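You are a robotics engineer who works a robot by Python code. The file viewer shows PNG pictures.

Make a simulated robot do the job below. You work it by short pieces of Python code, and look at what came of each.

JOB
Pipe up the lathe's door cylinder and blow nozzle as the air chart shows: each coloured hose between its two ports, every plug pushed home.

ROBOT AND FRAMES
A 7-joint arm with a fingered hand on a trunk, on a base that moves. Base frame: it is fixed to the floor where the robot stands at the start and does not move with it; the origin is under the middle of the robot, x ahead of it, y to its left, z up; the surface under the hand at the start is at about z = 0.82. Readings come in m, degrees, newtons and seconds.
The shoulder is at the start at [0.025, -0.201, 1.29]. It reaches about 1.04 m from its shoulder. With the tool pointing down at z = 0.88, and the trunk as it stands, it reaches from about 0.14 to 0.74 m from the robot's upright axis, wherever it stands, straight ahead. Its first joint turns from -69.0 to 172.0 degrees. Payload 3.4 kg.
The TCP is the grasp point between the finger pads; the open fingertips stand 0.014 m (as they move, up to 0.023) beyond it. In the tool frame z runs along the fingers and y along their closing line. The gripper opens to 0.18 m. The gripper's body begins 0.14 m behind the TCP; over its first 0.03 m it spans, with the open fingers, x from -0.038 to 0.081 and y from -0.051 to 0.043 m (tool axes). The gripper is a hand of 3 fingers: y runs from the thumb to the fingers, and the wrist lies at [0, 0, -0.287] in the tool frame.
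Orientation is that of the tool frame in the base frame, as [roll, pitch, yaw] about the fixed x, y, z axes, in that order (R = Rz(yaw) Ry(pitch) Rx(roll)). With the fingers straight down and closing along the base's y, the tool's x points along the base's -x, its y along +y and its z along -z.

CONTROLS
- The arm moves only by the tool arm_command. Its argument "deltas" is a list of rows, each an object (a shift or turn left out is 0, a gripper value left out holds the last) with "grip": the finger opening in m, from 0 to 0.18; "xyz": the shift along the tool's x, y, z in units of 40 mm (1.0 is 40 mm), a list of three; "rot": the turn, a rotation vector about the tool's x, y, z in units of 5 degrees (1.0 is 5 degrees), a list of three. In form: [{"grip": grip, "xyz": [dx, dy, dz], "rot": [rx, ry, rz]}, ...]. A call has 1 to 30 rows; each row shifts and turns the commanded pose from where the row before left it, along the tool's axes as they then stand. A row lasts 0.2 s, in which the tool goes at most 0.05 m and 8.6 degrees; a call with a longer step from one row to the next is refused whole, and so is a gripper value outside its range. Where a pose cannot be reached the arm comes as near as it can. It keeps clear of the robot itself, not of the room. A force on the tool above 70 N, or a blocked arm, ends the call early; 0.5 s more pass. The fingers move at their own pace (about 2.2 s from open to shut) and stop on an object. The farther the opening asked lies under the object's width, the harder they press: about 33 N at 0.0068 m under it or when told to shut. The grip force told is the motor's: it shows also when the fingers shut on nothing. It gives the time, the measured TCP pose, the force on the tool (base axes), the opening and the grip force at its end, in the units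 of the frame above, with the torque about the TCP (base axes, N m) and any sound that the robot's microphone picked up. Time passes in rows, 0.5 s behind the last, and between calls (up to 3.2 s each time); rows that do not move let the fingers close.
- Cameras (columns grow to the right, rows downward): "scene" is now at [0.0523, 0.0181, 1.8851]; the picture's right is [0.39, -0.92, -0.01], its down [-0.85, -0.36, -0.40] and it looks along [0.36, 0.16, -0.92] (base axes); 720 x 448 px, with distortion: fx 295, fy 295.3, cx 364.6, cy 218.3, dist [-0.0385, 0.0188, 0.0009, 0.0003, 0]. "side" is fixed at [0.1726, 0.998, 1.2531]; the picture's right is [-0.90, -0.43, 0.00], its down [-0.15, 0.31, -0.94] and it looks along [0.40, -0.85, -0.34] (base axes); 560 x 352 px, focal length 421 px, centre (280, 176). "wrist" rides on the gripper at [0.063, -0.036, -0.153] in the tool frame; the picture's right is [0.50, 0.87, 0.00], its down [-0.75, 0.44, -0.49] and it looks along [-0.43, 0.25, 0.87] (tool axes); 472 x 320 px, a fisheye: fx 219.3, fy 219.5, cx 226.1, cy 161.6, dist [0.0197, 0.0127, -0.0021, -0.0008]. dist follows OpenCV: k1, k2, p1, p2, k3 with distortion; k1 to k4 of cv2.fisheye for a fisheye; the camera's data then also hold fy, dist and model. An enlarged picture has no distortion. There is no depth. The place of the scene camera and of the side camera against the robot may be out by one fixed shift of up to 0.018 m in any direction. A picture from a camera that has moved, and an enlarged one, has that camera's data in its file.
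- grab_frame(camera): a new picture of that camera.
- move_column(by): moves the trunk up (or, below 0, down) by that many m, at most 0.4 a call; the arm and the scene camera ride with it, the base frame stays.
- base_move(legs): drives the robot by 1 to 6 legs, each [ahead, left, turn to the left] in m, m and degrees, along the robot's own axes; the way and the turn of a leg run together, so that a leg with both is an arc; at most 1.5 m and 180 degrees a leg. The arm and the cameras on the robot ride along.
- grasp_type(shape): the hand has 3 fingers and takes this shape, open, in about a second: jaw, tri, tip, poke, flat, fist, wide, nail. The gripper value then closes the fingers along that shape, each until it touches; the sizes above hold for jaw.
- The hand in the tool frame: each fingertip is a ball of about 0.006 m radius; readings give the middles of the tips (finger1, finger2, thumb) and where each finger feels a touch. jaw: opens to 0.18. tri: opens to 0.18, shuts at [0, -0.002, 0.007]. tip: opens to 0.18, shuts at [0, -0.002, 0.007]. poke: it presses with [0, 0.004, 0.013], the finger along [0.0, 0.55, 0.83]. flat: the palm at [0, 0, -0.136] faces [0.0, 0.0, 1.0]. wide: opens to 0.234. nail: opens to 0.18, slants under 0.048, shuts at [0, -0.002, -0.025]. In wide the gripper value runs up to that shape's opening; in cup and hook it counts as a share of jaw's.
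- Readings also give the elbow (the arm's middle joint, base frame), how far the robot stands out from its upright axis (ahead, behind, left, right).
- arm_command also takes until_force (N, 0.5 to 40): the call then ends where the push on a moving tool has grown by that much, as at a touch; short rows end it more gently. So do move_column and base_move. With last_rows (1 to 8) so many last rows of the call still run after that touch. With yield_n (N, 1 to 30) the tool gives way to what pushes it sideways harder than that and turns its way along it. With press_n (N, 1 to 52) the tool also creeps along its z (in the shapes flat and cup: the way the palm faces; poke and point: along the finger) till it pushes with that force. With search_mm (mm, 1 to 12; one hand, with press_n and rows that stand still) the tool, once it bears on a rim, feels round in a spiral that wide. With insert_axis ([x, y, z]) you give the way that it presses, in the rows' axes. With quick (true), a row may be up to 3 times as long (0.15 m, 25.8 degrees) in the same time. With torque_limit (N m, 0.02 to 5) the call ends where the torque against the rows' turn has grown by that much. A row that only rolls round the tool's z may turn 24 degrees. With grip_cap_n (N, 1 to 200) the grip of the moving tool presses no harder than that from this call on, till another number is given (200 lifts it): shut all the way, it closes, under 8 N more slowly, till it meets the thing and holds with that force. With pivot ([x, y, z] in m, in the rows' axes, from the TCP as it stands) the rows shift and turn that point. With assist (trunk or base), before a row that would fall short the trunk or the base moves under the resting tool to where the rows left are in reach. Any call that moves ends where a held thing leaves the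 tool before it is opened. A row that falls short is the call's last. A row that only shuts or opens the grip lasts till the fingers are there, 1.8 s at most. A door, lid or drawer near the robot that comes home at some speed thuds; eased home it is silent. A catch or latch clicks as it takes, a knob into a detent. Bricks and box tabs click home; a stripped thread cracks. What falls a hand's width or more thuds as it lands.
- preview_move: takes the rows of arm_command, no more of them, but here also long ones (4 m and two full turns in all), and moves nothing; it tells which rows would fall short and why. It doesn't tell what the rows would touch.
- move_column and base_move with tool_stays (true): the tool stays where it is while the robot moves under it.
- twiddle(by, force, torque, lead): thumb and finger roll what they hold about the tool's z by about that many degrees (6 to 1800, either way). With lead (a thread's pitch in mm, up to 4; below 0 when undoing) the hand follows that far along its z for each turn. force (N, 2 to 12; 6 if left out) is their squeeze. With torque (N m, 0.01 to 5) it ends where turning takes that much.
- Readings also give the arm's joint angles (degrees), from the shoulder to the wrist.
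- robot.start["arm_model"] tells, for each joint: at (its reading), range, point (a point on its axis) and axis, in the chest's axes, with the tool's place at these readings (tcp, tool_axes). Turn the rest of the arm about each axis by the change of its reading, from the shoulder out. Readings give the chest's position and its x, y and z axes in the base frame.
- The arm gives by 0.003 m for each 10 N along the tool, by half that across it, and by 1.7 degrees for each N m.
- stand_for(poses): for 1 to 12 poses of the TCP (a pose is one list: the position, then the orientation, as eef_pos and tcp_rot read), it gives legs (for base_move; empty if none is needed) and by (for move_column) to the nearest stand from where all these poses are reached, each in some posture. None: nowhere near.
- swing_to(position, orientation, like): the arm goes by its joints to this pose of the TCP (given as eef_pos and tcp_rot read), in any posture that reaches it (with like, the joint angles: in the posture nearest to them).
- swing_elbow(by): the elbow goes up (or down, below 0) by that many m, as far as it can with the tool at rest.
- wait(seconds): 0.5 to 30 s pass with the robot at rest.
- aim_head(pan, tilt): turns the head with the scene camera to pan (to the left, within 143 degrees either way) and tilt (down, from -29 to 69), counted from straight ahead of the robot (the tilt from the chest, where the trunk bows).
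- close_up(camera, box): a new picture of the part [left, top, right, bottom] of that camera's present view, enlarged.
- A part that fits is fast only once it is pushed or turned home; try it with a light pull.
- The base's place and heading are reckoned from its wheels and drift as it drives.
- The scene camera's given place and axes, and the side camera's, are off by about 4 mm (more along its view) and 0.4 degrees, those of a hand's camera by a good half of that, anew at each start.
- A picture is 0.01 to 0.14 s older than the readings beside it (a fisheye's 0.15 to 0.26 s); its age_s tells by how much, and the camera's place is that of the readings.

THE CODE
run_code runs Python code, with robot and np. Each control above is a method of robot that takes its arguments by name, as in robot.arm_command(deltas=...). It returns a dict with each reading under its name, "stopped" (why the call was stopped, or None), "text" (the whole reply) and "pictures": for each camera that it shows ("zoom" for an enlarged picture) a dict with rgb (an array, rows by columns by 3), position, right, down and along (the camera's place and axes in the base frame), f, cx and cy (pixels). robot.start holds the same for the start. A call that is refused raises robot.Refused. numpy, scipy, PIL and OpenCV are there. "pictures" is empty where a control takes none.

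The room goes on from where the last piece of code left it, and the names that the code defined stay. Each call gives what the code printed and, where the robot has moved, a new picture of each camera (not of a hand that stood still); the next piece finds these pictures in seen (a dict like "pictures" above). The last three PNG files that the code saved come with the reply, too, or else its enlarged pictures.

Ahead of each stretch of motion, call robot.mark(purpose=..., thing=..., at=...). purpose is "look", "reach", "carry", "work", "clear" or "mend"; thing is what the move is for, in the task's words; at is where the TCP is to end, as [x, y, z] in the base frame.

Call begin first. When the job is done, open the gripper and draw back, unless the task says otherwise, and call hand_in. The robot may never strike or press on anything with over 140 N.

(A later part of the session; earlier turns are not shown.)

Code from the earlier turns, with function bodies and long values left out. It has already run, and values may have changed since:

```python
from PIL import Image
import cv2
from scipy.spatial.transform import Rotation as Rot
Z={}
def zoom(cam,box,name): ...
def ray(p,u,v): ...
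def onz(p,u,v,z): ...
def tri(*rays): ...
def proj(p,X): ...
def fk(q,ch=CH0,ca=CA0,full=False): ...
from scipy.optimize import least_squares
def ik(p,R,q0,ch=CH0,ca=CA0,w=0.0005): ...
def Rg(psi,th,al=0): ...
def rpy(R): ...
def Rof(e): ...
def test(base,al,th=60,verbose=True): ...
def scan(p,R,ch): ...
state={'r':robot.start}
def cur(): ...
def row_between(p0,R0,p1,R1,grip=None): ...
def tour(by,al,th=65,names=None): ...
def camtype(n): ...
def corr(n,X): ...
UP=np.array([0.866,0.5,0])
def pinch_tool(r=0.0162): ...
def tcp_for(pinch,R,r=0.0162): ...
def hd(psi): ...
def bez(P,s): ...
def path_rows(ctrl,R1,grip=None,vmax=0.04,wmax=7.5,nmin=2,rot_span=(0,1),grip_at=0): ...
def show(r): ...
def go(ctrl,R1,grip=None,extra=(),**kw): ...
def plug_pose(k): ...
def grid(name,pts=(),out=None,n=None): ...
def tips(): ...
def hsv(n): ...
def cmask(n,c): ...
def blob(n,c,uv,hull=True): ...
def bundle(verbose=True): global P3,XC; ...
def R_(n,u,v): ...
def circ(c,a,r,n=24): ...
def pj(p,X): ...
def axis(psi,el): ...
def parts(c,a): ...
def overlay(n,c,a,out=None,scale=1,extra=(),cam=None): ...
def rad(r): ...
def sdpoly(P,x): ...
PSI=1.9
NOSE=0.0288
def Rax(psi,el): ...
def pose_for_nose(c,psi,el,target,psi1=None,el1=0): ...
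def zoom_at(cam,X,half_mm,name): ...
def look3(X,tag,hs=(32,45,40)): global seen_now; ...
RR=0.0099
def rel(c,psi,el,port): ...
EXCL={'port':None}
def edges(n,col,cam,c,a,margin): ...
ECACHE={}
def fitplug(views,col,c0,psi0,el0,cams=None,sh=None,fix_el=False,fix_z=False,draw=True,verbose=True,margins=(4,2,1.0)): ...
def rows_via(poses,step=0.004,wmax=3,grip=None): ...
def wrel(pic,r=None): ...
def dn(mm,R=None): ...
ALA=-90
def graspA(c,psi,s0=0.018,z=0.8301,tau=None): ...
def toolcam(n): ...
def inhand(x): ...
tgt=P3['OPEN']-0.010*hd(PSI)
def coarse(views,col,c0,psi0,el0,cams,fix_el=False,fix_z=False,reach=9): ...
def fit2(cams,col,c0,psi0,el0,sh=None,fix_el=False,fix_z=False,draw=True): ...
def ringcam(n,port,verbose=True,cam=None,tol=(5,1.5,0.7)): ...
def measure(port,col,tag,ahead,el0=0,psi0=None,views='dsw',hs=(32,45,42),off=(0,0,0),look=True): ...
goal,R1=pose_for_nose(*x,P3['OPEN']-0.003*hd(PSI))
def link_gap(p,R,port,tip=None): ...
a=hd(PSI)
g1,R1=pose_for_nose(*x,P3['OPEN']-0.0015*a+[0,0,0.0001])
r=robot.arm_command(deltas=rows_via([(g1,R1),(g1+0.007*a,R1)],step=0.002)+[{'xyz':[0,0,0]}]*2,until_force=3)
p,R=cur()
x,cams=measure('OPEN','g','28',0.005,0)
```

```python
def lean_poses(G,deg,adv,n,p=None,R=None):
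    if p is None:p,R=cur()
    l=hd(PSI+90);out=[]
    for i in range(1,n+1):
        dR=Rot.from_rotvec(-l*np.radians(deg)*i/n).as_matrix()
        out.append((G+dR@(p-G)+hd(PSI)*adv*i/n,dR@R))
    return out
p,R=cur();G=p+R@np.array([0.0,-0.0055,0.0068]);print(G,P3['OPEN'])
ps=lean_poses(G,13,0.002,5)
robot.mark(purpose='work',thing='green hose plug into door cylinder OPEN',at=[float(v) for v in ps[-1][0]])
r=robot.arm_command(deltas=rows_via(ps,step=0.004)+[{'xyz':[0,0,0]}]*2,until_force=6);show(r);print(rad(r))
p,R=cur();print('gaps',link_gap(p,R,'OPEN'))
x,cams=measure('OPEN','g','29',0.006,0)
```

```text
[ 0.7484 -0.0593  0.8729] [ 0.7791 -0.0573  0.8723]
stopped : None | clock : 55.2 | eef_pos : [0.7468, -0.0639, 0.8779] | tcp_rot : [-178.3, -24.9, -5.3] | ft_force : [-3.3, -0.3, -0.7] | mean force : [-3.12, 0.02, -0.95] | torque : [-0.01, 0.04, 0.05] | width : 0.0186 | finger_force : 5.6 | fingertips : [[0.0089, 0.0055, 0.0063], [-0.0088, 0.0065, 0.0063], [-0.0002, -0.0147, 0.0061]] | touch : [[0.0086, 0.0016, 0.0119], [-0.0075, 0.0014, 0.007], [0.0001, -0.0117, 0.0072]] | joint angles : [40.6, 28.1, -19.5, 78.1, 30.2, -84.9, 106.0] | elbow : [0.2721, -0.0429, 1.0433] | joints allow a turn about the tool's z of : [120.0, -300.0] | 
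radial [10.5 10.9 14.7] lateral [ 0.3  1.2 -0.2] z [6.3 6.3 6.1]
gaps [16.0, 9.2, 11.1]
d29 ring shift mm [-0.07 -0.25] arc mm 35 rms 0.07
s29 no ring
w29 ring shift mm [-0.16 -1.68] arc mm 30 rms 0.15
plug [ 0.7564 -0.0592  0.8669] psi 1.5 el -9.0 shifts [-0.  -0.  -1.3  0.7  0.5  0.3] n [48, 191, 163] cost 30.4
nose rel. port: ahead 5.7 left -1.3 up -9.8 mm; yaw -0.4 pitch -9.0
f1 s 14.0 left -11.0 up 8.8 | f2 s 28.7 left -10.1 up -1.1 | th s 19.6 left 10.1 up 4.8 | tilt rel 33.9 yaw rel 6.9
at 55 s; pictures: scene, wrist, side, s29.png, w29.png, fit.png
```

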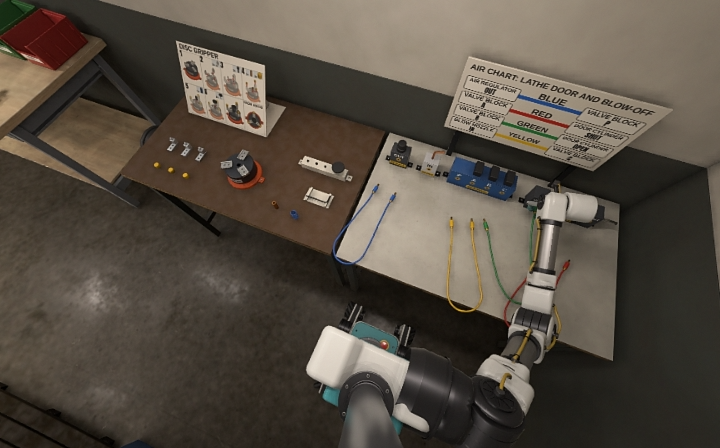

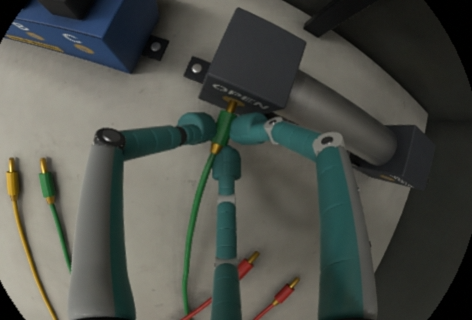

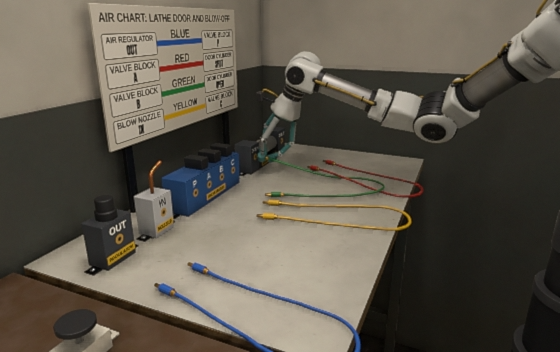

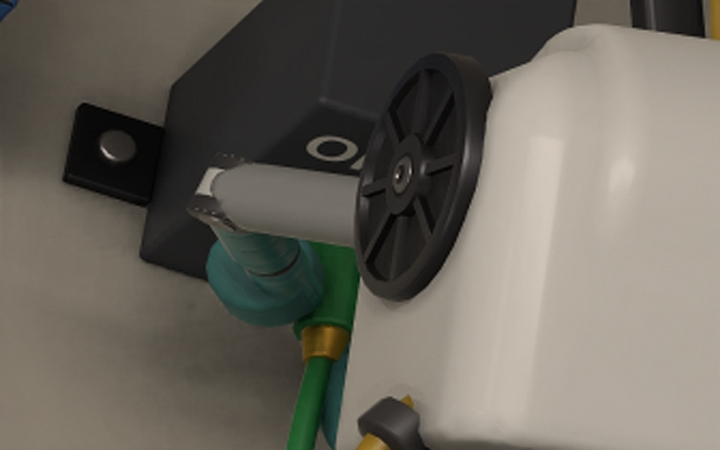

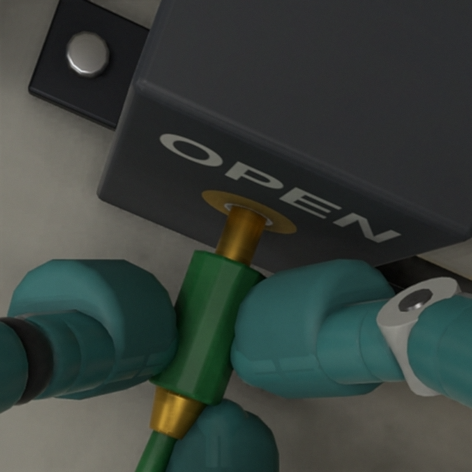

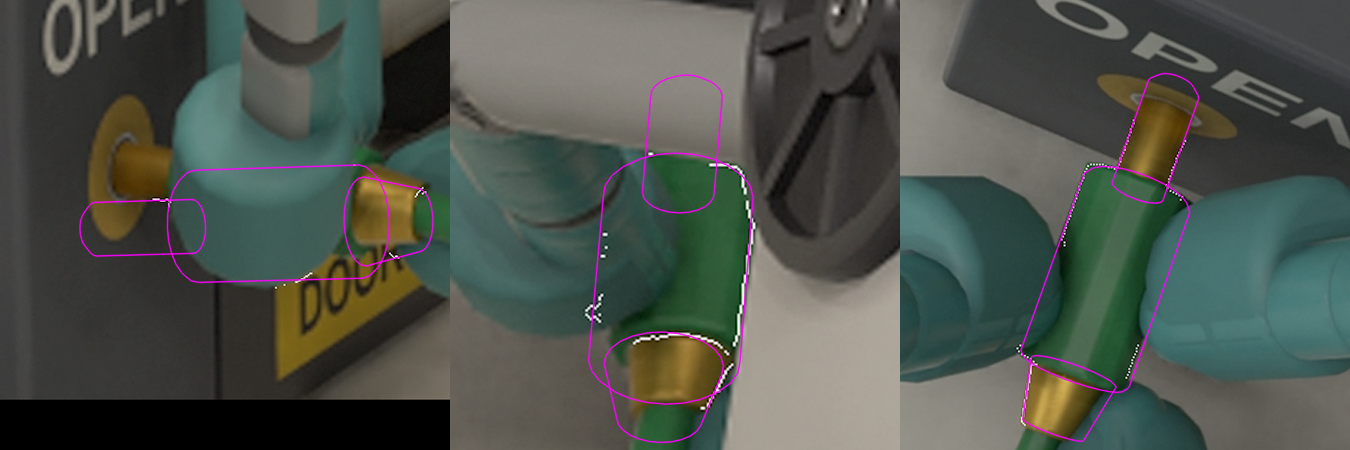

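```python
def depth(port,col,tag,d0=0.008,look=True):
    EXCL['port']=port
    if look:look3(P3[port]-0.014*hd(PSI),tag,(32,45,42))
    n='w'+tag
    try: cam=ringcam(n,port,cam=toolcam(n),verbose=False)
    except Exception as e: print('no ring');cam=toolcam(n)
    a=hd(PSI);best=[]
    for d in np.arange(0.0,0.0175,0.0005):
        c=P3[port]+(d-NOSE)*a;sc=0
        E,s=edges(n,col,cam,c,a,1.5)
        if len(E):
            allE=ECACHE[(n,col,id(Z[n]))];pr=[pj(cam,P) for P in parts(c,a)]
            for j,Ej in enumerate(allE):
                sd=(np.min([sdpoly(P,Ej) for P in pr],axis=0) if j==0 else sdpoly(pr[2],Ej))/s
                sc+=np.exp(-(sd/0.5)**2).sum()
        best.append((sc,d))
    d=max(best)[1];c=P3[port]+(d-NOSE)*a
    print('depth mm',d*1000);inhand((c,PSI,0))
    overlay(n,c,a,cam=cam,out='tmpw');im1=np.array(Image.open('tmpw.png'))
    im2=Z['d'+tag]['rgb'];im2=cv2.resize(im2,None,fx=472/im2.shape[0],fy=472/im2.shape[0],interpolation=cv2.INTER_CUBIC)
    im2=np.clip(255*(im2/255.)**0.75,0,255).astype(np.uint8)
    import os
    for f in ('tmpw','w'+tag,'d'+tag,'s'+tag):
        if os.path.exists(f+'.png'):os.remove(f+'.png')
    Image.fromarray(np.hstack([im1,im2[:472]])).save('depth.png');return d
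depth('OPEN','g','29',look=False)
p,R=cur();G=P3['OPEN']-0.030*hd(PSI)+[0,-0.0005,0]
G=p+R@np.array([0.0,-0.005,0.0068])
ps=lean_poses(G,20,0.0005,5);ps=[(q+hd(PSI+90)*0.0003*(i+1),Q) for i,(q,Q) in enumerate(ps)]
robot.mark(purpose='work',thing='green hose plug into door cylinder OPEN',at=[float(v) for v in ps[-1][0]])
r=robot.arm_command(deltas=rows_via(ps,step=0.004,wmax=5)+[{'xyz':[0,0,0]}]*2);show(r);print(rad(r))
p,R=cur();print('gaps',link_gap(p,R,'OPEN'))
depth('OPEN','g','30')
```

```text
depth mm 5.0
f1 s 11.7 left -12.1 up 3.5 | f2 s 27.7 left -11.1 up -3.9 | th s 17.7 left 9.0 up 0.4 | tilt rel 24.9 yaw rel 7.2
stopped : None | clock : 57.1 | eef_pos : [0.7468, -0.0642, 0.8789] | tcp_rot : [-174.9, -44.9, -7.2] | ft_force : [-2.0, 0.4, 0.5] | mean force : [-2.97, 0.46, -0.14] | torque : [-0.01, 0.03, -0.02] | width : 0.0156 | finger_force : 6.5 | fingertips : [[0.0046, 0.0035, 0.0045], [-0.0104, 0.0061, 0.0072], [-0.0004, -0.0129, 0.0056]] | touch : [[0.0041, -0.0001, 0.0105], [-0.0088, 0.0026, 0.0074], [-0.0011, -0.0106, 0.0071]] | joint angles : [23.8, 29.5, -13.1, 92.1, 23.2, -63.7, 109.0] | elbow : [0.1903, -0.0554, 0.9901] | joints allow a turn about the tool's z of : [190.0, -360.0] | 
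radial [ 5.7 12.1 12.9] lateral [ 0.7  0.1 -0.4] z [4.5 7.2 5.6]
gaps [20.0, 25.6, 32.1]
depth mm 7.0
f1 s 17.7 left -9.9 up 6.5 | f2 s 26.5 left -10.9 up -6.2 | th s 18.8 left 6.9 up 3.2 | tilt rel 45.1 yaw rel 7.8
at 57 s; pictures: scene, wrist, side, depth.png
```

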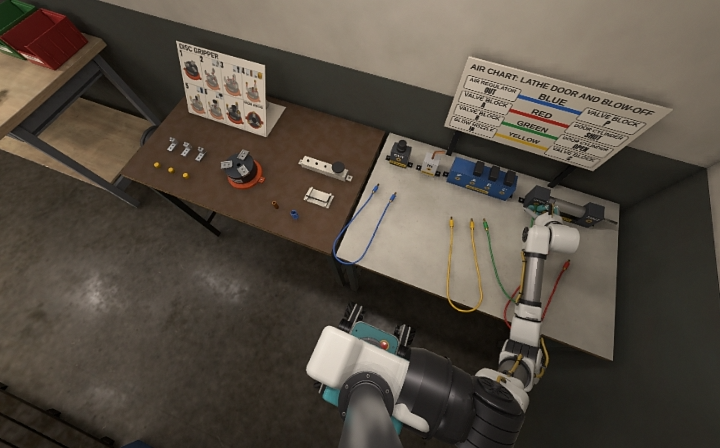

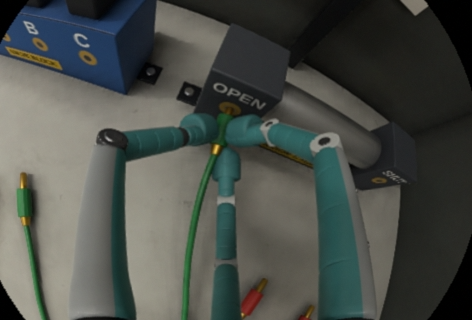

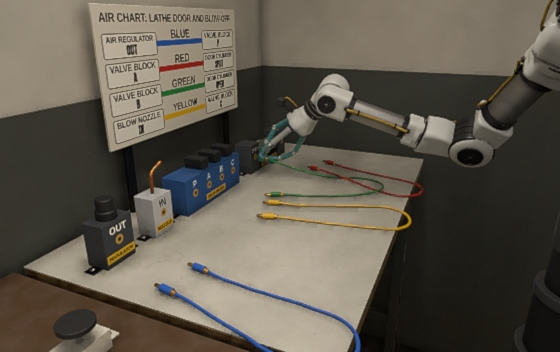

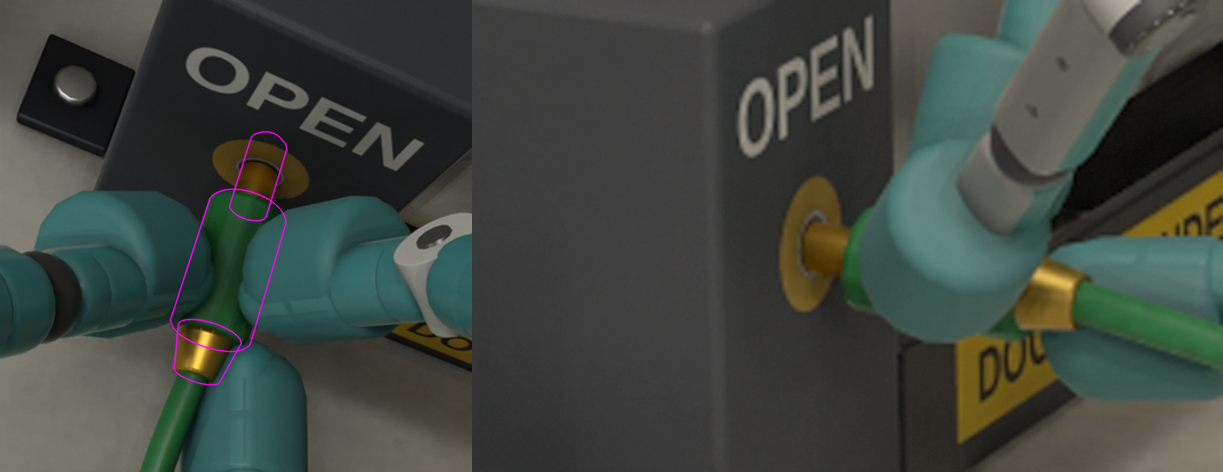

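```python
def fw(mm,R=None,left=0,up=0):
    R=cur()[1] if R is None else R
    return {'xyz':[float(v) for v in R.T@(hd(PSI)*mm+hd(PSI+90)*left+np.array([0,0,up]))/1000/0.04]}
p,R=cur()
robot.mark(purpose='work',thing='green hose plug into door cylinder OPEN',at=[float(v) for v in p+0.012*hd(PSI)])
r=robot.arm_command(deltas=[dict(fw(1),grip=0.0)]+[fw(1.5)]*8+[{'xyz':[0,0,0]}]*2,grip_cap_n=12,until_force=10);show(r);print(rad(r))
p,R=cur();print('gaps',link_gap(p,R,'OPEN'))
depth('OPEN','g','31')
```

```text
stopped : stopped in row 8: the force on the tool changed by as much as was asked; the commanded pose now lies on the row's line, as far along as the tool got | clock : 59.1 | eef_pos : [0.7492, -0.0648, 0.8801] | tcp_rot : [-175.0, -44.8, -7.2] | ft_force : [-6.2, -0.8, 0.8] | torque : [0.0, 0.05, -0.02] | width : 0.0141 | finger_force : 5.2 | fingertips : [[0.0031, 0.0019, 0.0041], [-0.0126, 0.0066, 0.0067], [0.0004, -0.011, 0.0064]] | touch : [None, [-0.0095, 0.0046, 0.0084], [-0.0025, -0.008, 0.0089]] | joint angles : [24.5, 29.3, -13.1, 91.4, 23.1, -63.9, 108.8] | elbow : [0.1905, -0.0535, 0.9902] | joints allow a turn about the tool's z of : [180.0, -360.0] | stopped in row 8 : the force on the tool changed by as much as was asked; the commanded pose now lies on the row's line, as far along as the tool got | 
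radial [ 3.6 14.2 11. ] lateral [ 0.1 -0.6  0.4] z [4.1 6.7 6.4]
gaps [18.8, 24.4, 30.8]
depth mm 9.000000000000002
f1 s 18.5 left -8.8 up 7.0 | f2 s 28.1 left -11.8 up -6.2 | th s 17.5 left 4.2 up 4.3 | tilt rel 45.0 yaw rel 7.9
at 59 s; pictures: scene, wrist, side, depth.png
```

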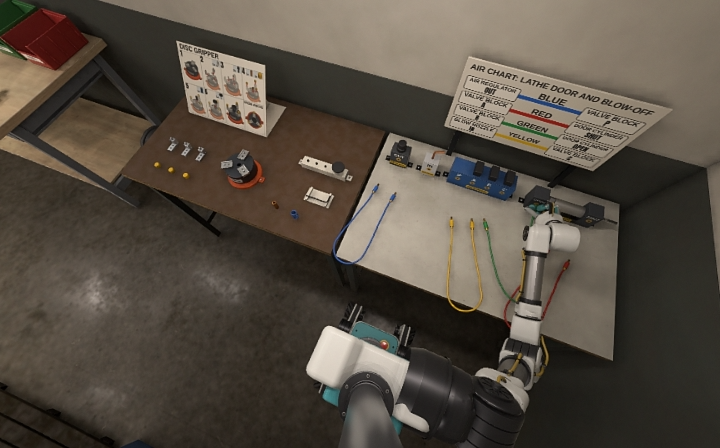

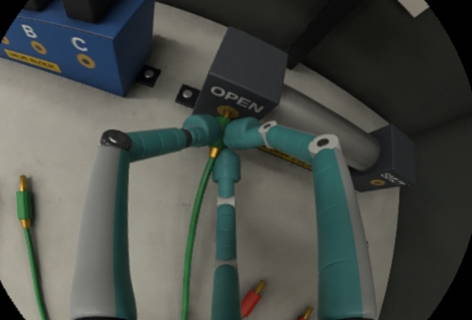

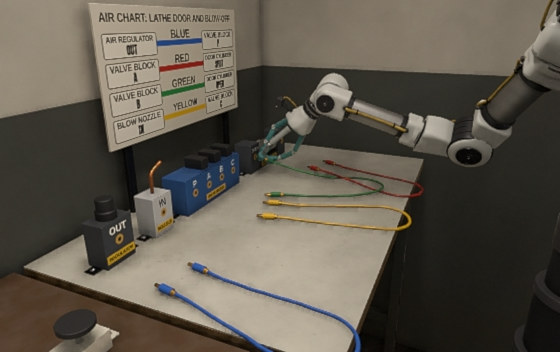

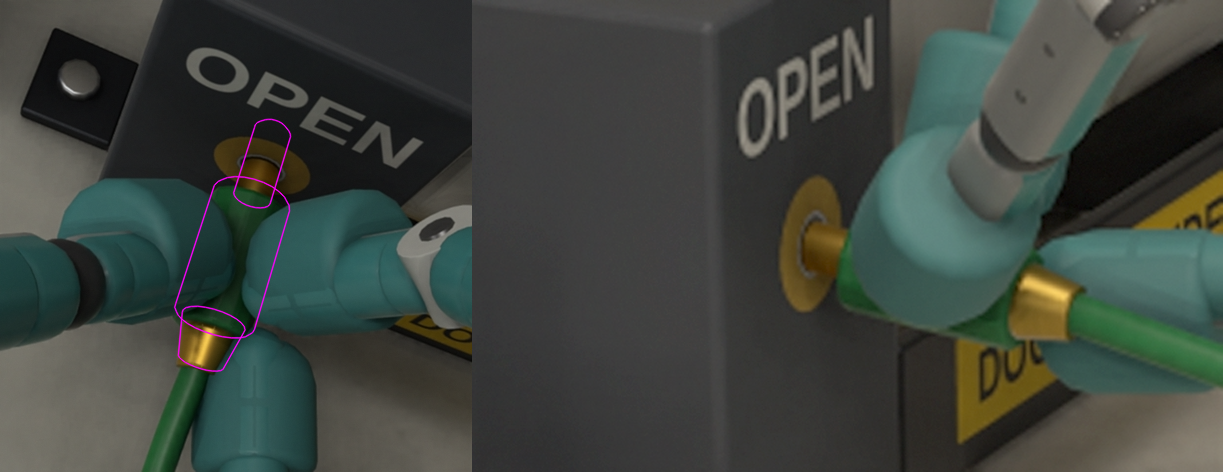

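```python
a=hd(PSI)
def chuck(port,dep,s=0.023,th=70):
    R=Rg(PSI,th,ALA);G=P3[port]+(dep-0.0158-s)*hd(PSI)
    return G-R@np.array([0,0,0.0062]),R
goal,R1=chuck('OPEN',0.008)
robot.mark(purpose='mend',thing='green hose plug in door cylinder OPEN',at=[float(v) for v in goal])
r=robot.arm_command(deltas=[dict(fw(-1.0),grip=0.032),{'xyz':[0,0,0]},{'xyz':[0,0,0]}]);show(r);print(rad(r))
depth('OPEN','g','32')
import shutil;shutil.copy('depth.png','depth0.png')
r=go([goal],R1,vmax=0.003,wmax=7,extra=[{'xyz':[0,0,0]}]);print(rad(r))
depth('OPEN','g','33')
```

```text
stopped : None | clock : 61.2 | eef_pos : [0.7484, -0.0634, 0.8774] | tcp_rot : [-175.0, -44.8, -7.2] | ft_force : [-0.6, 0.1, 0.5] | mean force : [-0.34, 0.31, 0.08] | torque : [0.0, 0.03, 0.02] | width : 0.0329 | finger_force : 0.0 | fingertips : [[0.0183, 0.0105, 0.007], [-0.0191, 0.0115, 0.0069], [0.0003, -0.0231, 0.0067]] | joint angles : [24.3, 29.2, -13.1, 91.4, 23.2, -63.7, 108.7] | elbow : [0.1921, -0.0535, 0.9923] | joints allow a turn about the tool's z of : [190.0, -360.0] | 
radial [21.1 22.3 23.1] lateral [-0.1  0.4  0.3] z [7.  6.9 6.7]
depth mm 9.000000000000002
f1 s 7.4 left -17.7 up 12.4 | f2 s 33.7 left -14.5 up -13.9 | th s 16.9 left 17.7 up 2.1 | tilt rel 45.0 yaw rel 7.9
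stopped : None | clock : 63.0 | eef_pos : [0.7435, -0.0587, 0.8736] | tcp_rot : [-179.1, -70.3, 0.8] | ft_force : [0.5, -0.8, 0.0] | torque : [-0.01, 0.03, -0.02] | width : 0.0322 | finger_force : 0.0 | fingertips : [[0.0194, 0.0106, 0.0086], [-0.0191, 0.0115, 0.0069], [0.0003, -0.0231, 0.0067]] | joint angles : [9.3, 24.6, -6.8, 91.8, 14.2, -27.2, 101.9] | elbow : [0.1099, -0.0291, 0.9452] | joints allow a turn about the tool's z of : [220.0, -360.0] | 
  rows 6 err mm [ 1.  -0.2 -0.8] rot err [ 0.31 -0.29 -0.25]
radial [22.1 22.3 23.1] lateral [-0.5  0.4  0.3] z [8.6 6.9 6.7]
depth mm 7.0
f1 s 12.3 left -10.9 up 16.7 | f2 s 26.8 left -11.6 up -19.0 | th s 20.3 left 22.9 up -0.5 | tilt rel 70.3 yaw rel 0.7
at 63 s; pictures: scene, wrist, side, depth0.png, depth.png
```

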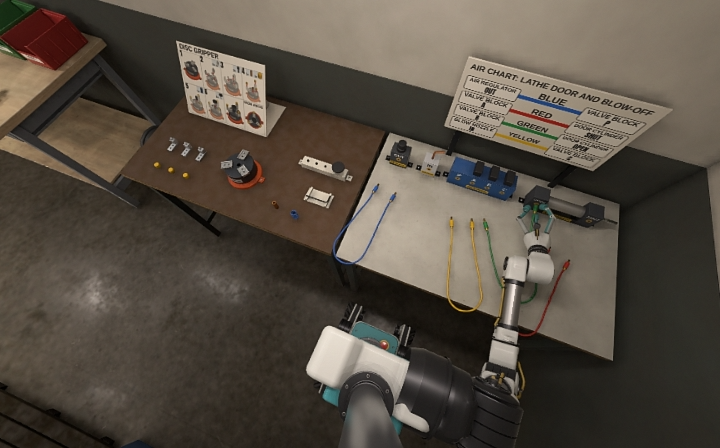

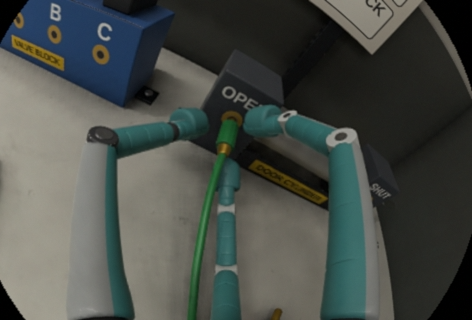

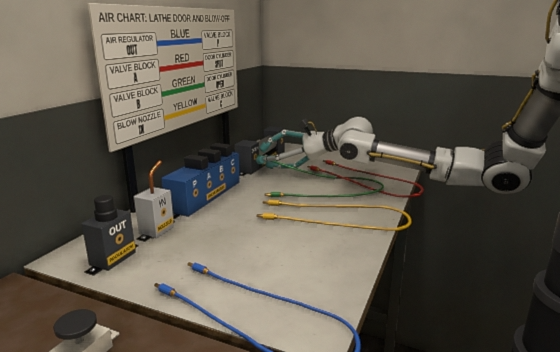

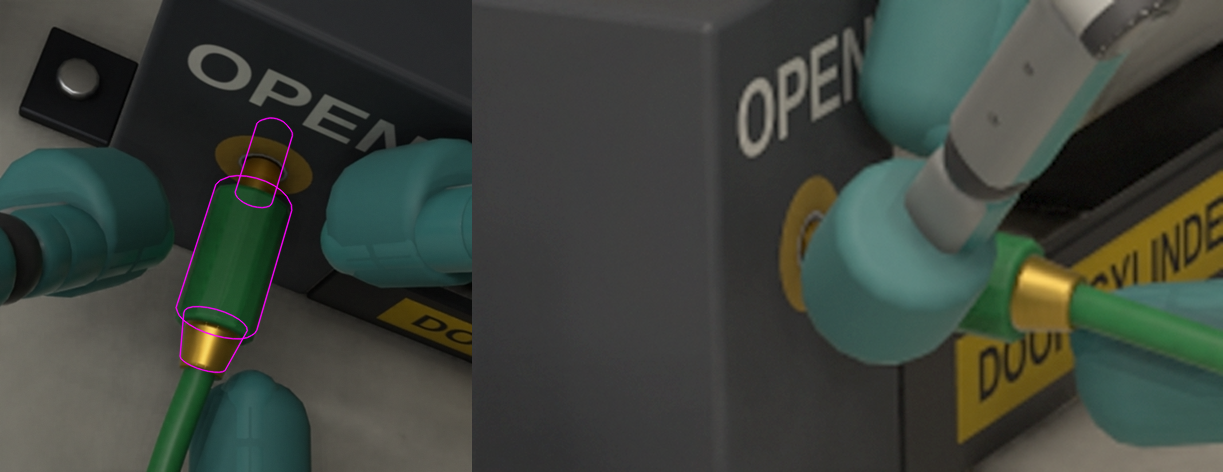

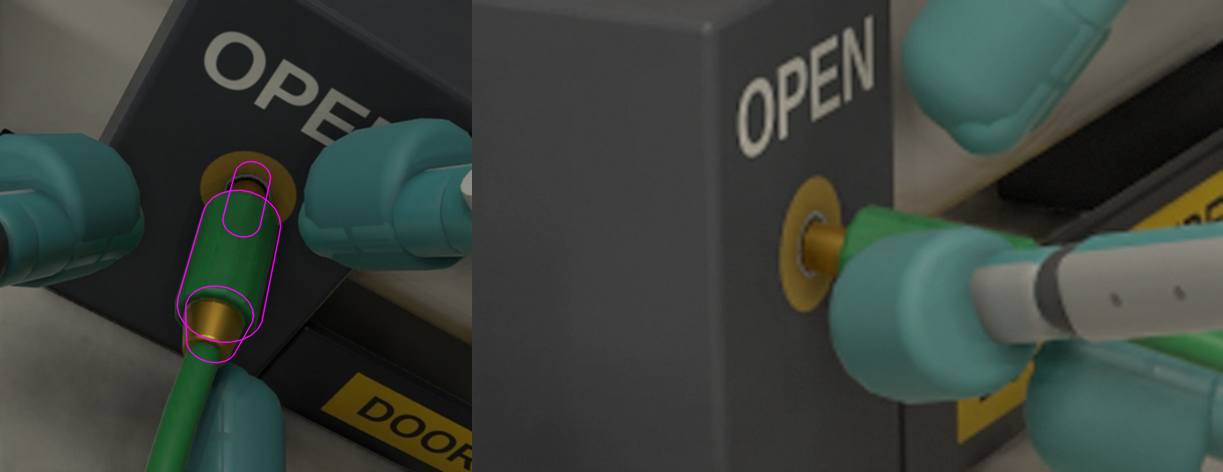

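```python
p,R=cur()
robot.mark(purpose='work',thing='green hose plug into door cylinder OPEN',at=[float(v) for v in p+0.009*hd(PSI)])
r=robot.arm_command(deltas=[dict(fw(-1.5,up=0.3),grip=0.0),{'grip':0.0}],grip_cap_n=12);show(r);print(rad(r))
r=robot.arm_command(deltas=[fw(1.5)]*10+[{'xyz':[0,0,0]}]*2,until_force=14);show(r);print(rad(r))
depth('OPEN','g','34')
```

```text
stopped : None | clock : 63.9 | eef_pos : [0.7417, -0.058, 0.8743] | tcp_rot : [-178.9, -70.2, 0.8] | ft_force : [1.0, 0.5, 0.0] | torque : [-0.01, 0.02, 0.0] | width : 0.0139 | finger_force : 0.0 | fingertips : [[0.0098, 0.0056, 0.0068], [-0.0137, 0.008, 0.0069], [-0.0002, -0.0138, 0.0065]] | touch : [[0.0053, 0.0033, 0.0099], [-0.0103, 0.0042, 0.0095], None] | joint angles : [9.0, 24.5, -6.7, 92.2, 14.0, -27.4, 102.0] | elbow : [0.1094, -0.03, 0.9461] | joints allow a turn about the tool's z of : [220.0, -360.0] | 
radial [11.3 15.9 13.8] lateral [-0.1  0.1 -0.2] z [6.8 6.9 6.5]
stopped : stopped in row 8: the force on the tool changed by as much as was asked; the commanded pose now lies on the row's line, as far along as the tool got | clock : 65.9 | eef_pos : [0.7443, -0.0593, 0.8764] | tcp_rot : [-179.2, -70.3, 0.8] | ft_force : [-7.0, -0.6, 1.5] | torque : [0.01, 0.02, -0.06] | width : 0.0127 | finger_force : 12.0 | fingertips : [[0.0063, 0.0041, 0.0057], [-0.0144, 0.0075, 0.0069], [0.0003, -0.008, 0.0044]] | touch : [[0.0042, 0.0023, 0.0078], [-0.0107, 0.0058, 0.008], [-0.0023, -0.0035, 0.0064]] | joint angles : [9.6, 24.4, -6.7, 91.6, 14.2, -27.6, 101.7] | elbow : [0.1132, -0.0269, 0.9443] | joints allow a turn about the tool's z of : [220.0, -360.0] | stopped in row 8 : the force on the tool changed by as much as was asked; the commanded pose now lies on the row's line, as far along as the tool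 got | 
radial [ 7.5 16.2  8. ] lateral [ 0.4 -0.7  0.3] z [5.7 6.9 4.4]
depth mm 10.0
f1 s 21.6 left -5.0 up 8.1 | f2 s 27.5 left -8.3 up -11.8 | th s 24.8 left 7.2 up 3.0 | tilt rel 70.3 yaw rel 1.0
at 66 s; pictures: scene, wrist, side, depth.png
```

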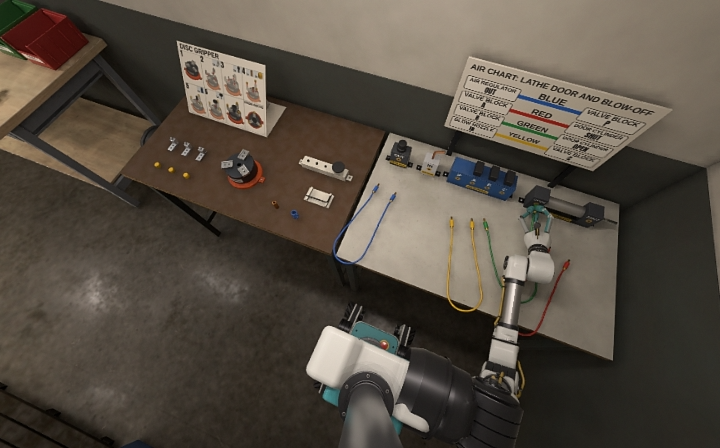

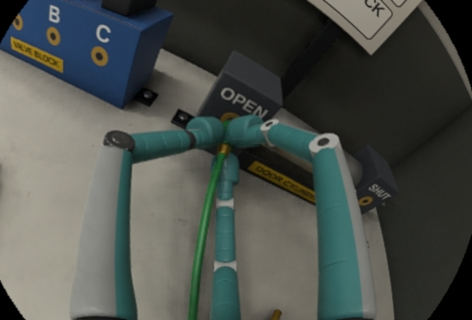

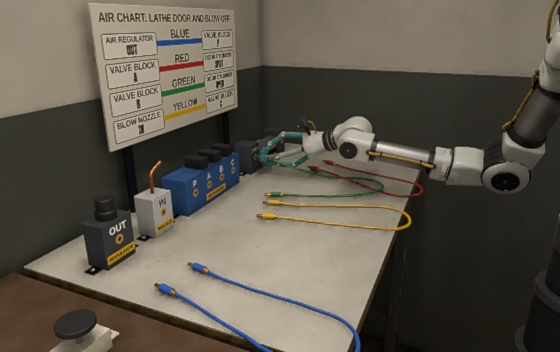

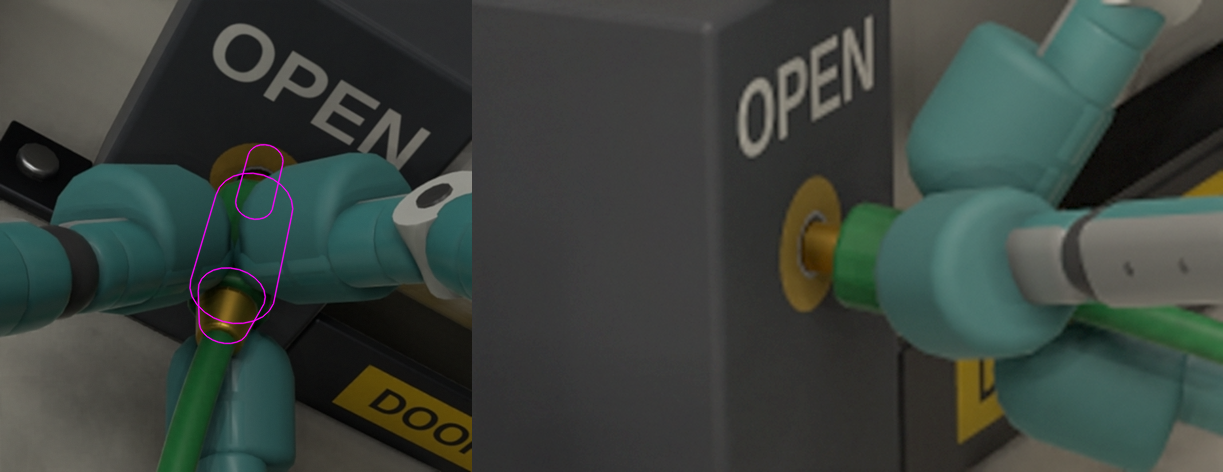

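```python
look3(P3['OPEN']-0.012*hd(PSI),'35',(24,35,32))
EXCL['port']='OPEN'
cams={'d35':ringcam('d35','OPEN'),'s35':corr('s35',XC),'w35':toolcam('w35')}
try:cams['s35']=ringcam('s35','OPEN')
except Exception as e:print(e)
try:cams['w35']=ringcam('w35','OPEN',cam=toolcam('w35'))
except Exception as e:print(e)
x=fitplug(list(cams),'g',P3['OPEN']+0.0085*a-NOSE*axis(PSI+3,5),PSI+3,5,cams=cams,sh={'d35':0.2,'s35':0.4,'w35':0.7},margins=(2,1.5,1));rel(*x,'OPEN');inhand(x)
Image.fromarray(np.clip(255*(Z['s35']['rgb']/255.)**0.75,0,255).astype(np.uint8)).save('s35.png')
```

```text
d35 ring shift mm [-0.08 -0.25] arc mm 38 rms 0.17
s35 ring shift mm [0.31 0.17] arc mm 42 rms 0.13
w35 ring shift mm [1.03 0.91] arc mm 19 rms 0.05
plug [ 0.76   -0.059   0.8702] psi 6.3 el 8.1 shifts [ 0.   0.   0.   0.  -0.2 -0.6] n [72, 120, 237] cost 26.2
nose rel. port: ahead 9.2 left 1.1 up 2.0 mm; yaw 4.4 pitch 8.1
f1 s 20.0 left -3.3 up 11.3 | f2 s 28.8 left -6.1 up -7.6 | th s 22.9 left 9.0 up 6.5 | tilt rel 61.8 yaw rel 10.0
at 66 s; pictures: w35.png, fit.png, s35.png
```

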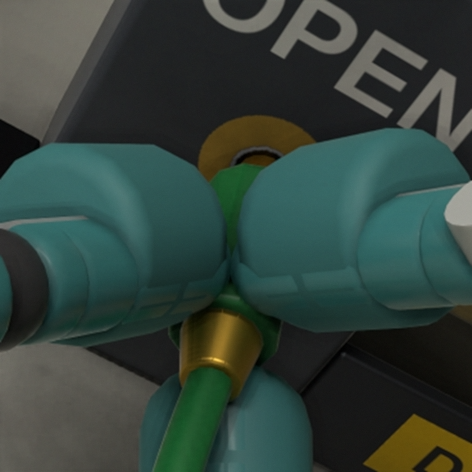

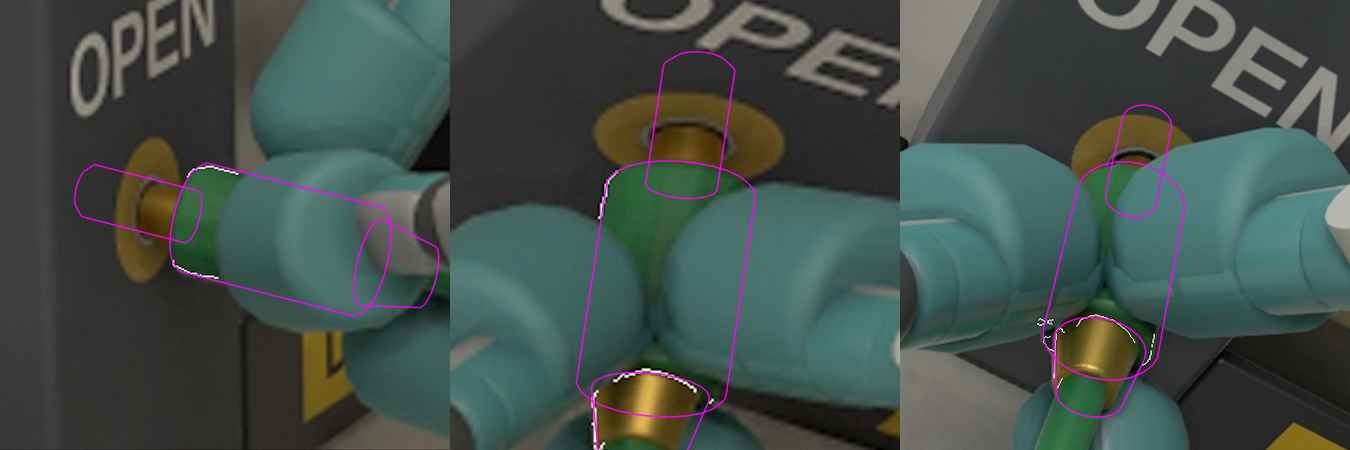

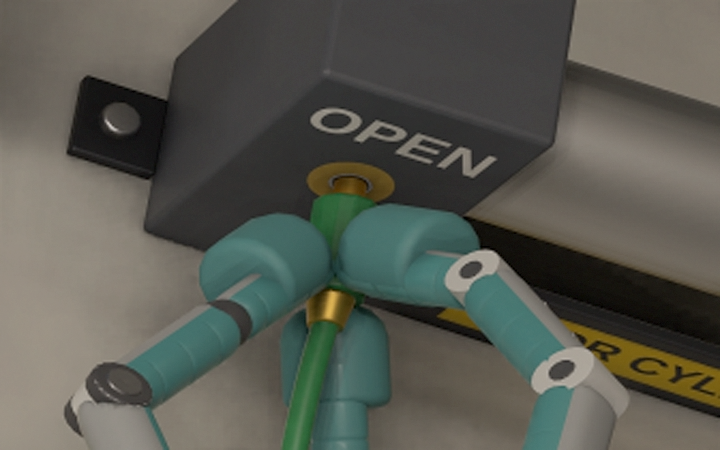

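```python
def straighten(port,psi,el,adv=0.0):
    p,R=cur();dR=Rax(PSI,0)@Rax(psi,el).T;M=P3[port]+0.003*hd(PSI)
    return M+dR@(p-M)+adv*hd(PSI),dR@R
goal,R1=straighten('OPEN',x[1]-0.5,x[2]-0.5)
robot.mark(purpose='work',thing='green hose plug into door cylinder OPEN',at=[float(v) for v in goal])
r=robot.arm_command(deltas=rows_via([(goal,R1)],step=0.002,wmax=2.5)+[{'xyz':[0,0,0]}]*2);show(r);print(rad(r))
def inport(port,col,tag,dep,el0=0,psi0=None):
    psi0=PSI if psi0 is None else psi0
    look3(P3[port]-0.012*hd(PSI),tag,(24,35,32));EXCL['port']=port
    cams={};sh={}
    for v in 'dsw':
        n=v+tag;base=toolcam(n) if v=='w' else corr(n,XC)
        try:cams[n]=ringcam(n,port,cam=base,verbose=False);sh[n]={'w':0.5,'s':0.3,'d':0.15}[v]
        except Exception as e:cams[n]=base;sh[n]={'w':1.5,'s':0.8,'d':0.3}[v]
    x=fitplug(list(cams),col,P3[port]+dep*hd(PSI)-NOSE*axis(psi0,el0),psi0,el0,cams=cams,sh=sh,margins=(3,1.5,1),verbose=False);rel(*x,port);inhand(x)
    import os
    for v in 'dsw':os.remove(v+tag+'.png')
    return x
x=inport('OPEN','g','36',0.0095,1)
```

```text
stopped : None | clock : 67.2 | eef_pos : [0.745, -0.0563, 0.8786] | tcp_rot : [179.1, -62.7, -1.5] | ft_force : [-2.6, -1.1, -0.7] | mean force : [-3.46, -0.9, 0.15] | torque : [0.0, -0.02, -0.02] | width : 0.0123 | finger_force : 11.7 | fingertips : [[0.0055, 0.0044, 0.0064], [-0.0144, 0.0075, 0.0069], [-0.0001, -0.0068, 0.005]] | touch : [[0.001, 0.0028, 0.0086], [-0.0131, 0.0056, 0.0074], [-0.0018, -0.0035, 0.0062]] | joint angles : [12.9, 22.1, -6.7, 94.1, 9.1, -41.7, 105.2] | elbow : [0.1308, -0.0145, 0.9469] | joints allow a turn about the tool's z of : [140.0, -360.0] | 
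radial [ 7.  16.2  6.8] lateral [ 1.1 -0.7 -0.1] z [6.4 6.9 5. ]
nose rel. port: ahead 11.9 left 2.1 up 4.8 mm; yaw 3.8 pitch 11.5
f1 s 21.1 left -2.4 up 11.1 | f2 s 33.5 left -4.4 up -4.6 | th s 24.1 left 9.2 up 7.3 | tilt rel 50.4 yaw rel 12.2
at 67 s; pictures: scene, wrist, side, fit.png
```

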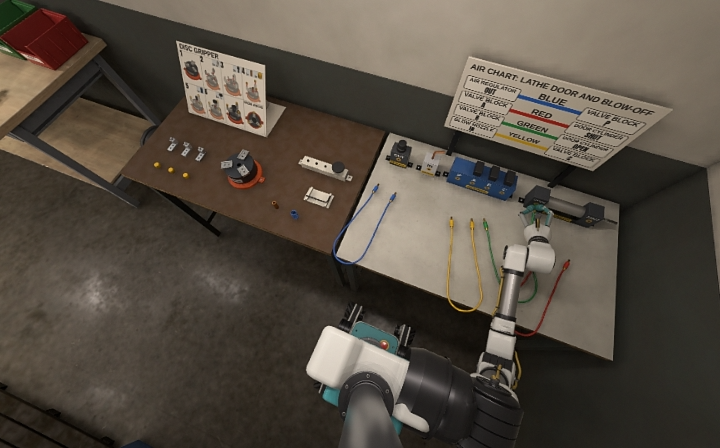

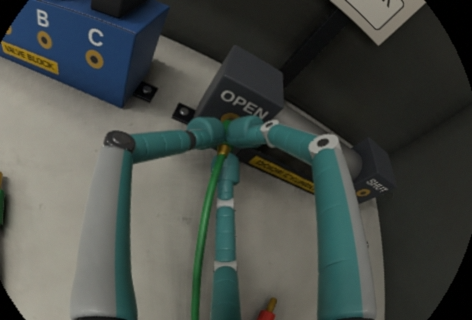

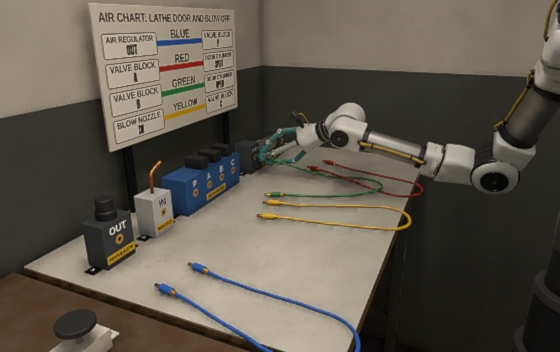

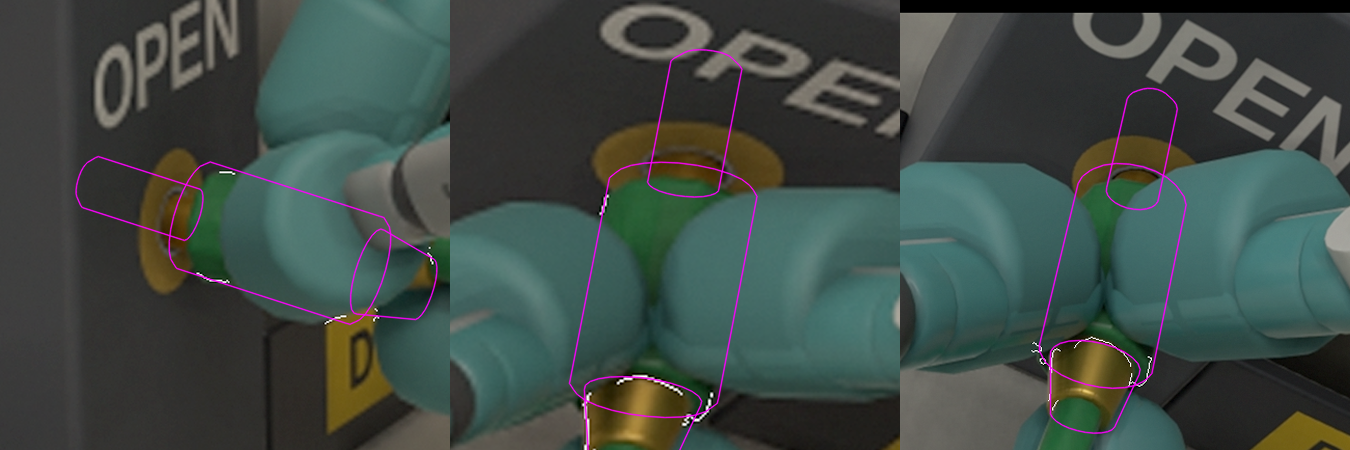

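```python
def edges(n,col,cam,c,a,margin):
    pxmm=cam['f']/np.linalg.norm(c-cam['position'])/1000
    key=(n,col,id(Z[n]),2)
    if key not in ECACHE:
        teal=cv2.morphologyEx(cmask(n,'teal').astype(np.uint8),cv2.MORPH_OPEN,np.ones((3,3),np.uint8))
        k=int(max(2,pxmm*0.8));teal=cv2.dilate(teal,np.ones((2*k+1,2*k+1),np.uint8))>0
        k=int(max(1,pxmm*0.3));ker=cv2.getStructuringElement(cv2.MORPH_ELLIPSE,(2*k+1,2*k+1))
        out=[]
        for m in ([cmask(n,col)|cmask(n,'brass')] if col=='y' else [cmask(n,col),cmask(n,'brass')]):
            m=cv2.morphologyEx(cv2.morphologyEx(m.astype(np.uint8),cv2.MORPH_CLOSE,ker),cv2.MORPH_OPEN,ker)
            cs,_=cv2.findContours(m,cv2.RETR_EXTERNAL,cv2.CHAIN_APPROX_NONE)
            E=np.vstack([x[:,0,:] for x in cs]) if cs else np.zeros((0,2),int);E=E[~teal[E[:,1],E[:,0]]]
            E=E[(E>1).all(1)&(E[:,0]<m.shape[1]-2)&(E[:,1]<m.shape[0]-2)]
            g=cv2.GaussianBlur(m.astype(np.float32),(0,0),max(1.5,0.3*pxmm));gx=cv2.Sobel(g,cv2.CV_32F,1,0);gy=cv2.Sobel(g,cv2.CV_32F,0,1)
            N=-np.c_[gx[E[:,1],E[:,0]],gy[E[:,1],E[:,0]]];N/=np.linalg.norm(N,axis=1)[:,None]+1e-9
            out.append((E+0.45*N,N))
        ECACHE[key]=out
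    res=[];pr=[pj(cam,P) for P in parts(c,a)]
    for j,(E,N) in enumerate(ECACHE[key]):
        if len(E)==0:continue
        D=np.array([sdpoly(P,E) for P in pr]);G=np.array([sdpoly(P,E+N) for P in pr])-D
        al=[0,1,2] if col=='y' else ([0] if j==0 else [1,2])
        C=np.full(D.shape,1e9)
        for i in al:C[i]=np.where(G[i]>0.8,abs(D[i]),1e9)
        if 1 in al:C[1]=np.where(D[0]<0.3*pxmm,1e9,C[1])
        if col=='y':C[2]=np.where(D[0]<0.3*pxmm,1e9,C[2])
        part=C.argmin(0);ok=C.min(0)<margin*pxmm
        ok&=sdpoly(pj(cam,np.r_[circ(c-0.0215*a,a,0.0036),circ(c-0.035*a,a,0.005)]),E)>0
        if EXCL['port'] and (col=='y' or j==1): ok&=sdpoly(pj(cam,circ(P3[EXCL['port']],hd(PSI),RR,32)),E)>0.8*pxmm
        E=np.c_[E,part][ok];res.append(E[::max(1,len(E)//100)])
    return (np.vstack(res) if res else np.zeros((0,3))),pxmm
def fitplug(views,col,c0,psi0,el0,cams=None,sh=None,fix_el=False,fix_z=False,draw=True,verbose=True,margins=(4,2,1.0),mouth=None):
    cams=cams or {n:corr(n,XC) for n in views};sh=sh or {}
    x=np.r_[c0*1000,psi0,el0,np.zeros(2*len(views))]
    def cam_i(i,x):
        p=dict(cams[views[i]]);s=p['f']/np.linalg.norm(c0-p['position'])/1000
        p['cx']+=x[5+2*i]*s;p['cy']+=x[6+2*i]*s;return p
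    for margin in margins:
        EE=[edges(n,col,cam_i(i,x),x[:3]/1000,axis(x[3],x[4]),margin) for i,n in enumerate(views)]
        def res(x):
            r=[];ax=axis(x[3],x[4]);pr=parts(x[:3]/1000,ax)
            for i,(E,s) in enumerate(EE):
                if len(E):
                    d=np.zeros(len(E));cm=cam_i(i,x)
                    for k in range(3):
                        m=E[:,2]==k
                        if m.any():d[m]=sdpoly(pj(cm,pr[k]),E[m,:2])
                    d=d/s/(0.3 if margin<1.6 else 0.8)
                    r.append(np.sign(d)*np.sqrt(np.log1p(d*d))*np.sqrt(min(1,25/len(E))))
                r.append(x[5+2*i:7+2*i]/sh.get(views[i],0.02))
            r.append([(x[4]-el0)/(0.02 if fix_el else 20),(x[2]-c0[2]*1000)/(0.02 if fix_z else 10)]);r.append((x[:2]-c0[:2]*1000)/10)
            if mouth is not None:r.append(np.cross(mouth*1000-x[:3],ax)/0.3)
            return np.concatenate(r)
        s=least_squares(lambda y:res(x+y),np.zeros(len(x)),jac=lambda y:np.array([(res(x+y+0.02*e)-res(x+y-0.02*e))/0.04 for e in np.eye(len(x))]).T,max_nfev=30);x=x+s.x
    c=x[:3]/1000;a=axis(x[3],x[4])
    if draw:
        ims=[]
        for i,n in enumerate(views):
            im=Z[n]['rgb'].copy();p=cam_i(i,x)
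            for u,v,_ in np.round(EE[i][0]).astype(int):im[v,u]=(255,255,255)
            uv=pj(p,c+0.008*a)[0];hw=max(30*EE[i][1],60);k=450/(2*hw)
            M=np.array([[k,0,225-k*uv[0]],[0,k,225-k*uv[1]]]);im=cv2.warpAffine(im,M,(450,450),flags=cv2.INTER_CUBIC)
            im=np.clip(255*(im/255.)**0.75,0,255).astype(np.uint8)
            for P in parts(c,a):
                h=cv2.convexHull((pj(p,P)*k+M[:,2]).astype(np.float32));cv2.polylines(im,[np.round(h*8).astype(np.int32)],True,(255,0,255),1,cv2.LINE_AA,3)
            ims.append(im)
        Image.fromarray(np.hstack(ims)).save('fit.png')
    if verbose:print('plug',c,'psi %.1f el %.1f'%(x[3],x[4]),'shifts',np.round(x[5:],1),'n',[len(e[0]) for e in EE],'cost %.1f'%s.cost)
    return c,x[3],x[4]
import os
def inport(port,col,tag,dep,el0=0,psi0=None,look=True):
    psi0=PSI if psi0 is None else psi0
    if look:look3(P3[port]-0.012*hd(PSI),tag,(24,35,32))
    EXCL['port']=port
    cams={};sh={}
    for v in 'dsw':
        n=v+tag;base=toolcam(n) if v=='w' else corr(n,XC)
        try:cams[n]=ringcam(n,port,cam=base,verbose=False);sh[n]={'w':0.5,'s':0.3,'d':0.15}[v]
        except Exception as e:cams[n]=base;sh[n]={'w':1.5,'s':0.8,'d':0.3}[v]
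    x=fitplug(list(cams),col,P3[port]+(dep-NOSE)*axis(psi0,el0),psi0,el0,cams=cams,sh=sh,margins=(4,2.5,1.5,1),verbose=False,mouth=P3[port]+0.002*hd(PSI));rel(*x,port);inhand(x)
    for v in 'dsw':
        if os.path.exists(v+tag+'.png'):os.remove(v+tag+'.png')
    return x
x=inport('OPEN','g','36',0.011,3,look=False);shutil.copy('fit.png','fit0.png')
p,R=cur()
robot.mark(purpose='work',thing='green hose plug into door cylinder OPEN',at=[float(v) for v in p+0.005*hd(PSI)])
r=robot.arm_command(deltas=[fw(1.0,up=0.1)]*8+[{'xyz':[0,0,0]}]*2,until_force=10);show(r);print(rad(r))
x=inport('OPEN','g','37',0.014,2)
```

```text
nose rel. port: ahead 9.6 left 0.2 up 0.6 mm; yaw -0.2 pitch 1.6
f1 s 19.8 left -3.2 up 8.8 | f2 s 29.1 left -5.8 up -8.9 | th s 22.9 left 8.3 up 4.4 | tilt rel 60.8 yaw rel 8.1
stopped : None | clock : 69.8 | eef_pos : [0.7479, -0.0573, 0.8797] | tcp_rot : [179.1, -62.6, -1.7] | ft_force : [-11.8, -1.4, 0.5] | mean force : [-11.76, -0.61, 1.2] | torque : [-0.02, 0.02, -0.03] | width : 0.0127 | finger_force : 12.2 | fingertips : [[0.0035, 0.0046, 0.0052], [-0.0151, 0.0089, 0.0071], [-0.0001, -0.0068, 0.005]] | touch : [[0.0016, 0.0033, 0.0091], [-0.0132, 0.0061, 0.007], [-0.0027, -0.0039, 0.0072]] | joint angles : [13.7, 21.9, -6.9, 93.2, 9.1, -41.8, 105.0] | elbow : [0.1364, -0.0118, 0.9458] | joints allow a turn about the tool's z of : [140.0, -360.0] | 
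radial [ 5.3 17.5  6.8] lateral [ 2.2  0.2 -0.1] z [5.2 7.1 5. ]
nose rel. port: ahead 11.5 left 0.1 up 0.8 mm; yaw 0.2 pitch 3.1
f1 s 20.7 left -4.0 up 9.4 | f2 s 28.8 left -7.8 up -7.6 | th s 21.7 left 7.5 up 6.2 | tilt rel 59.2 yaw rel 9.0
at 70 s; pictures: scene, wrist, side, fit0.png, fit.png
```

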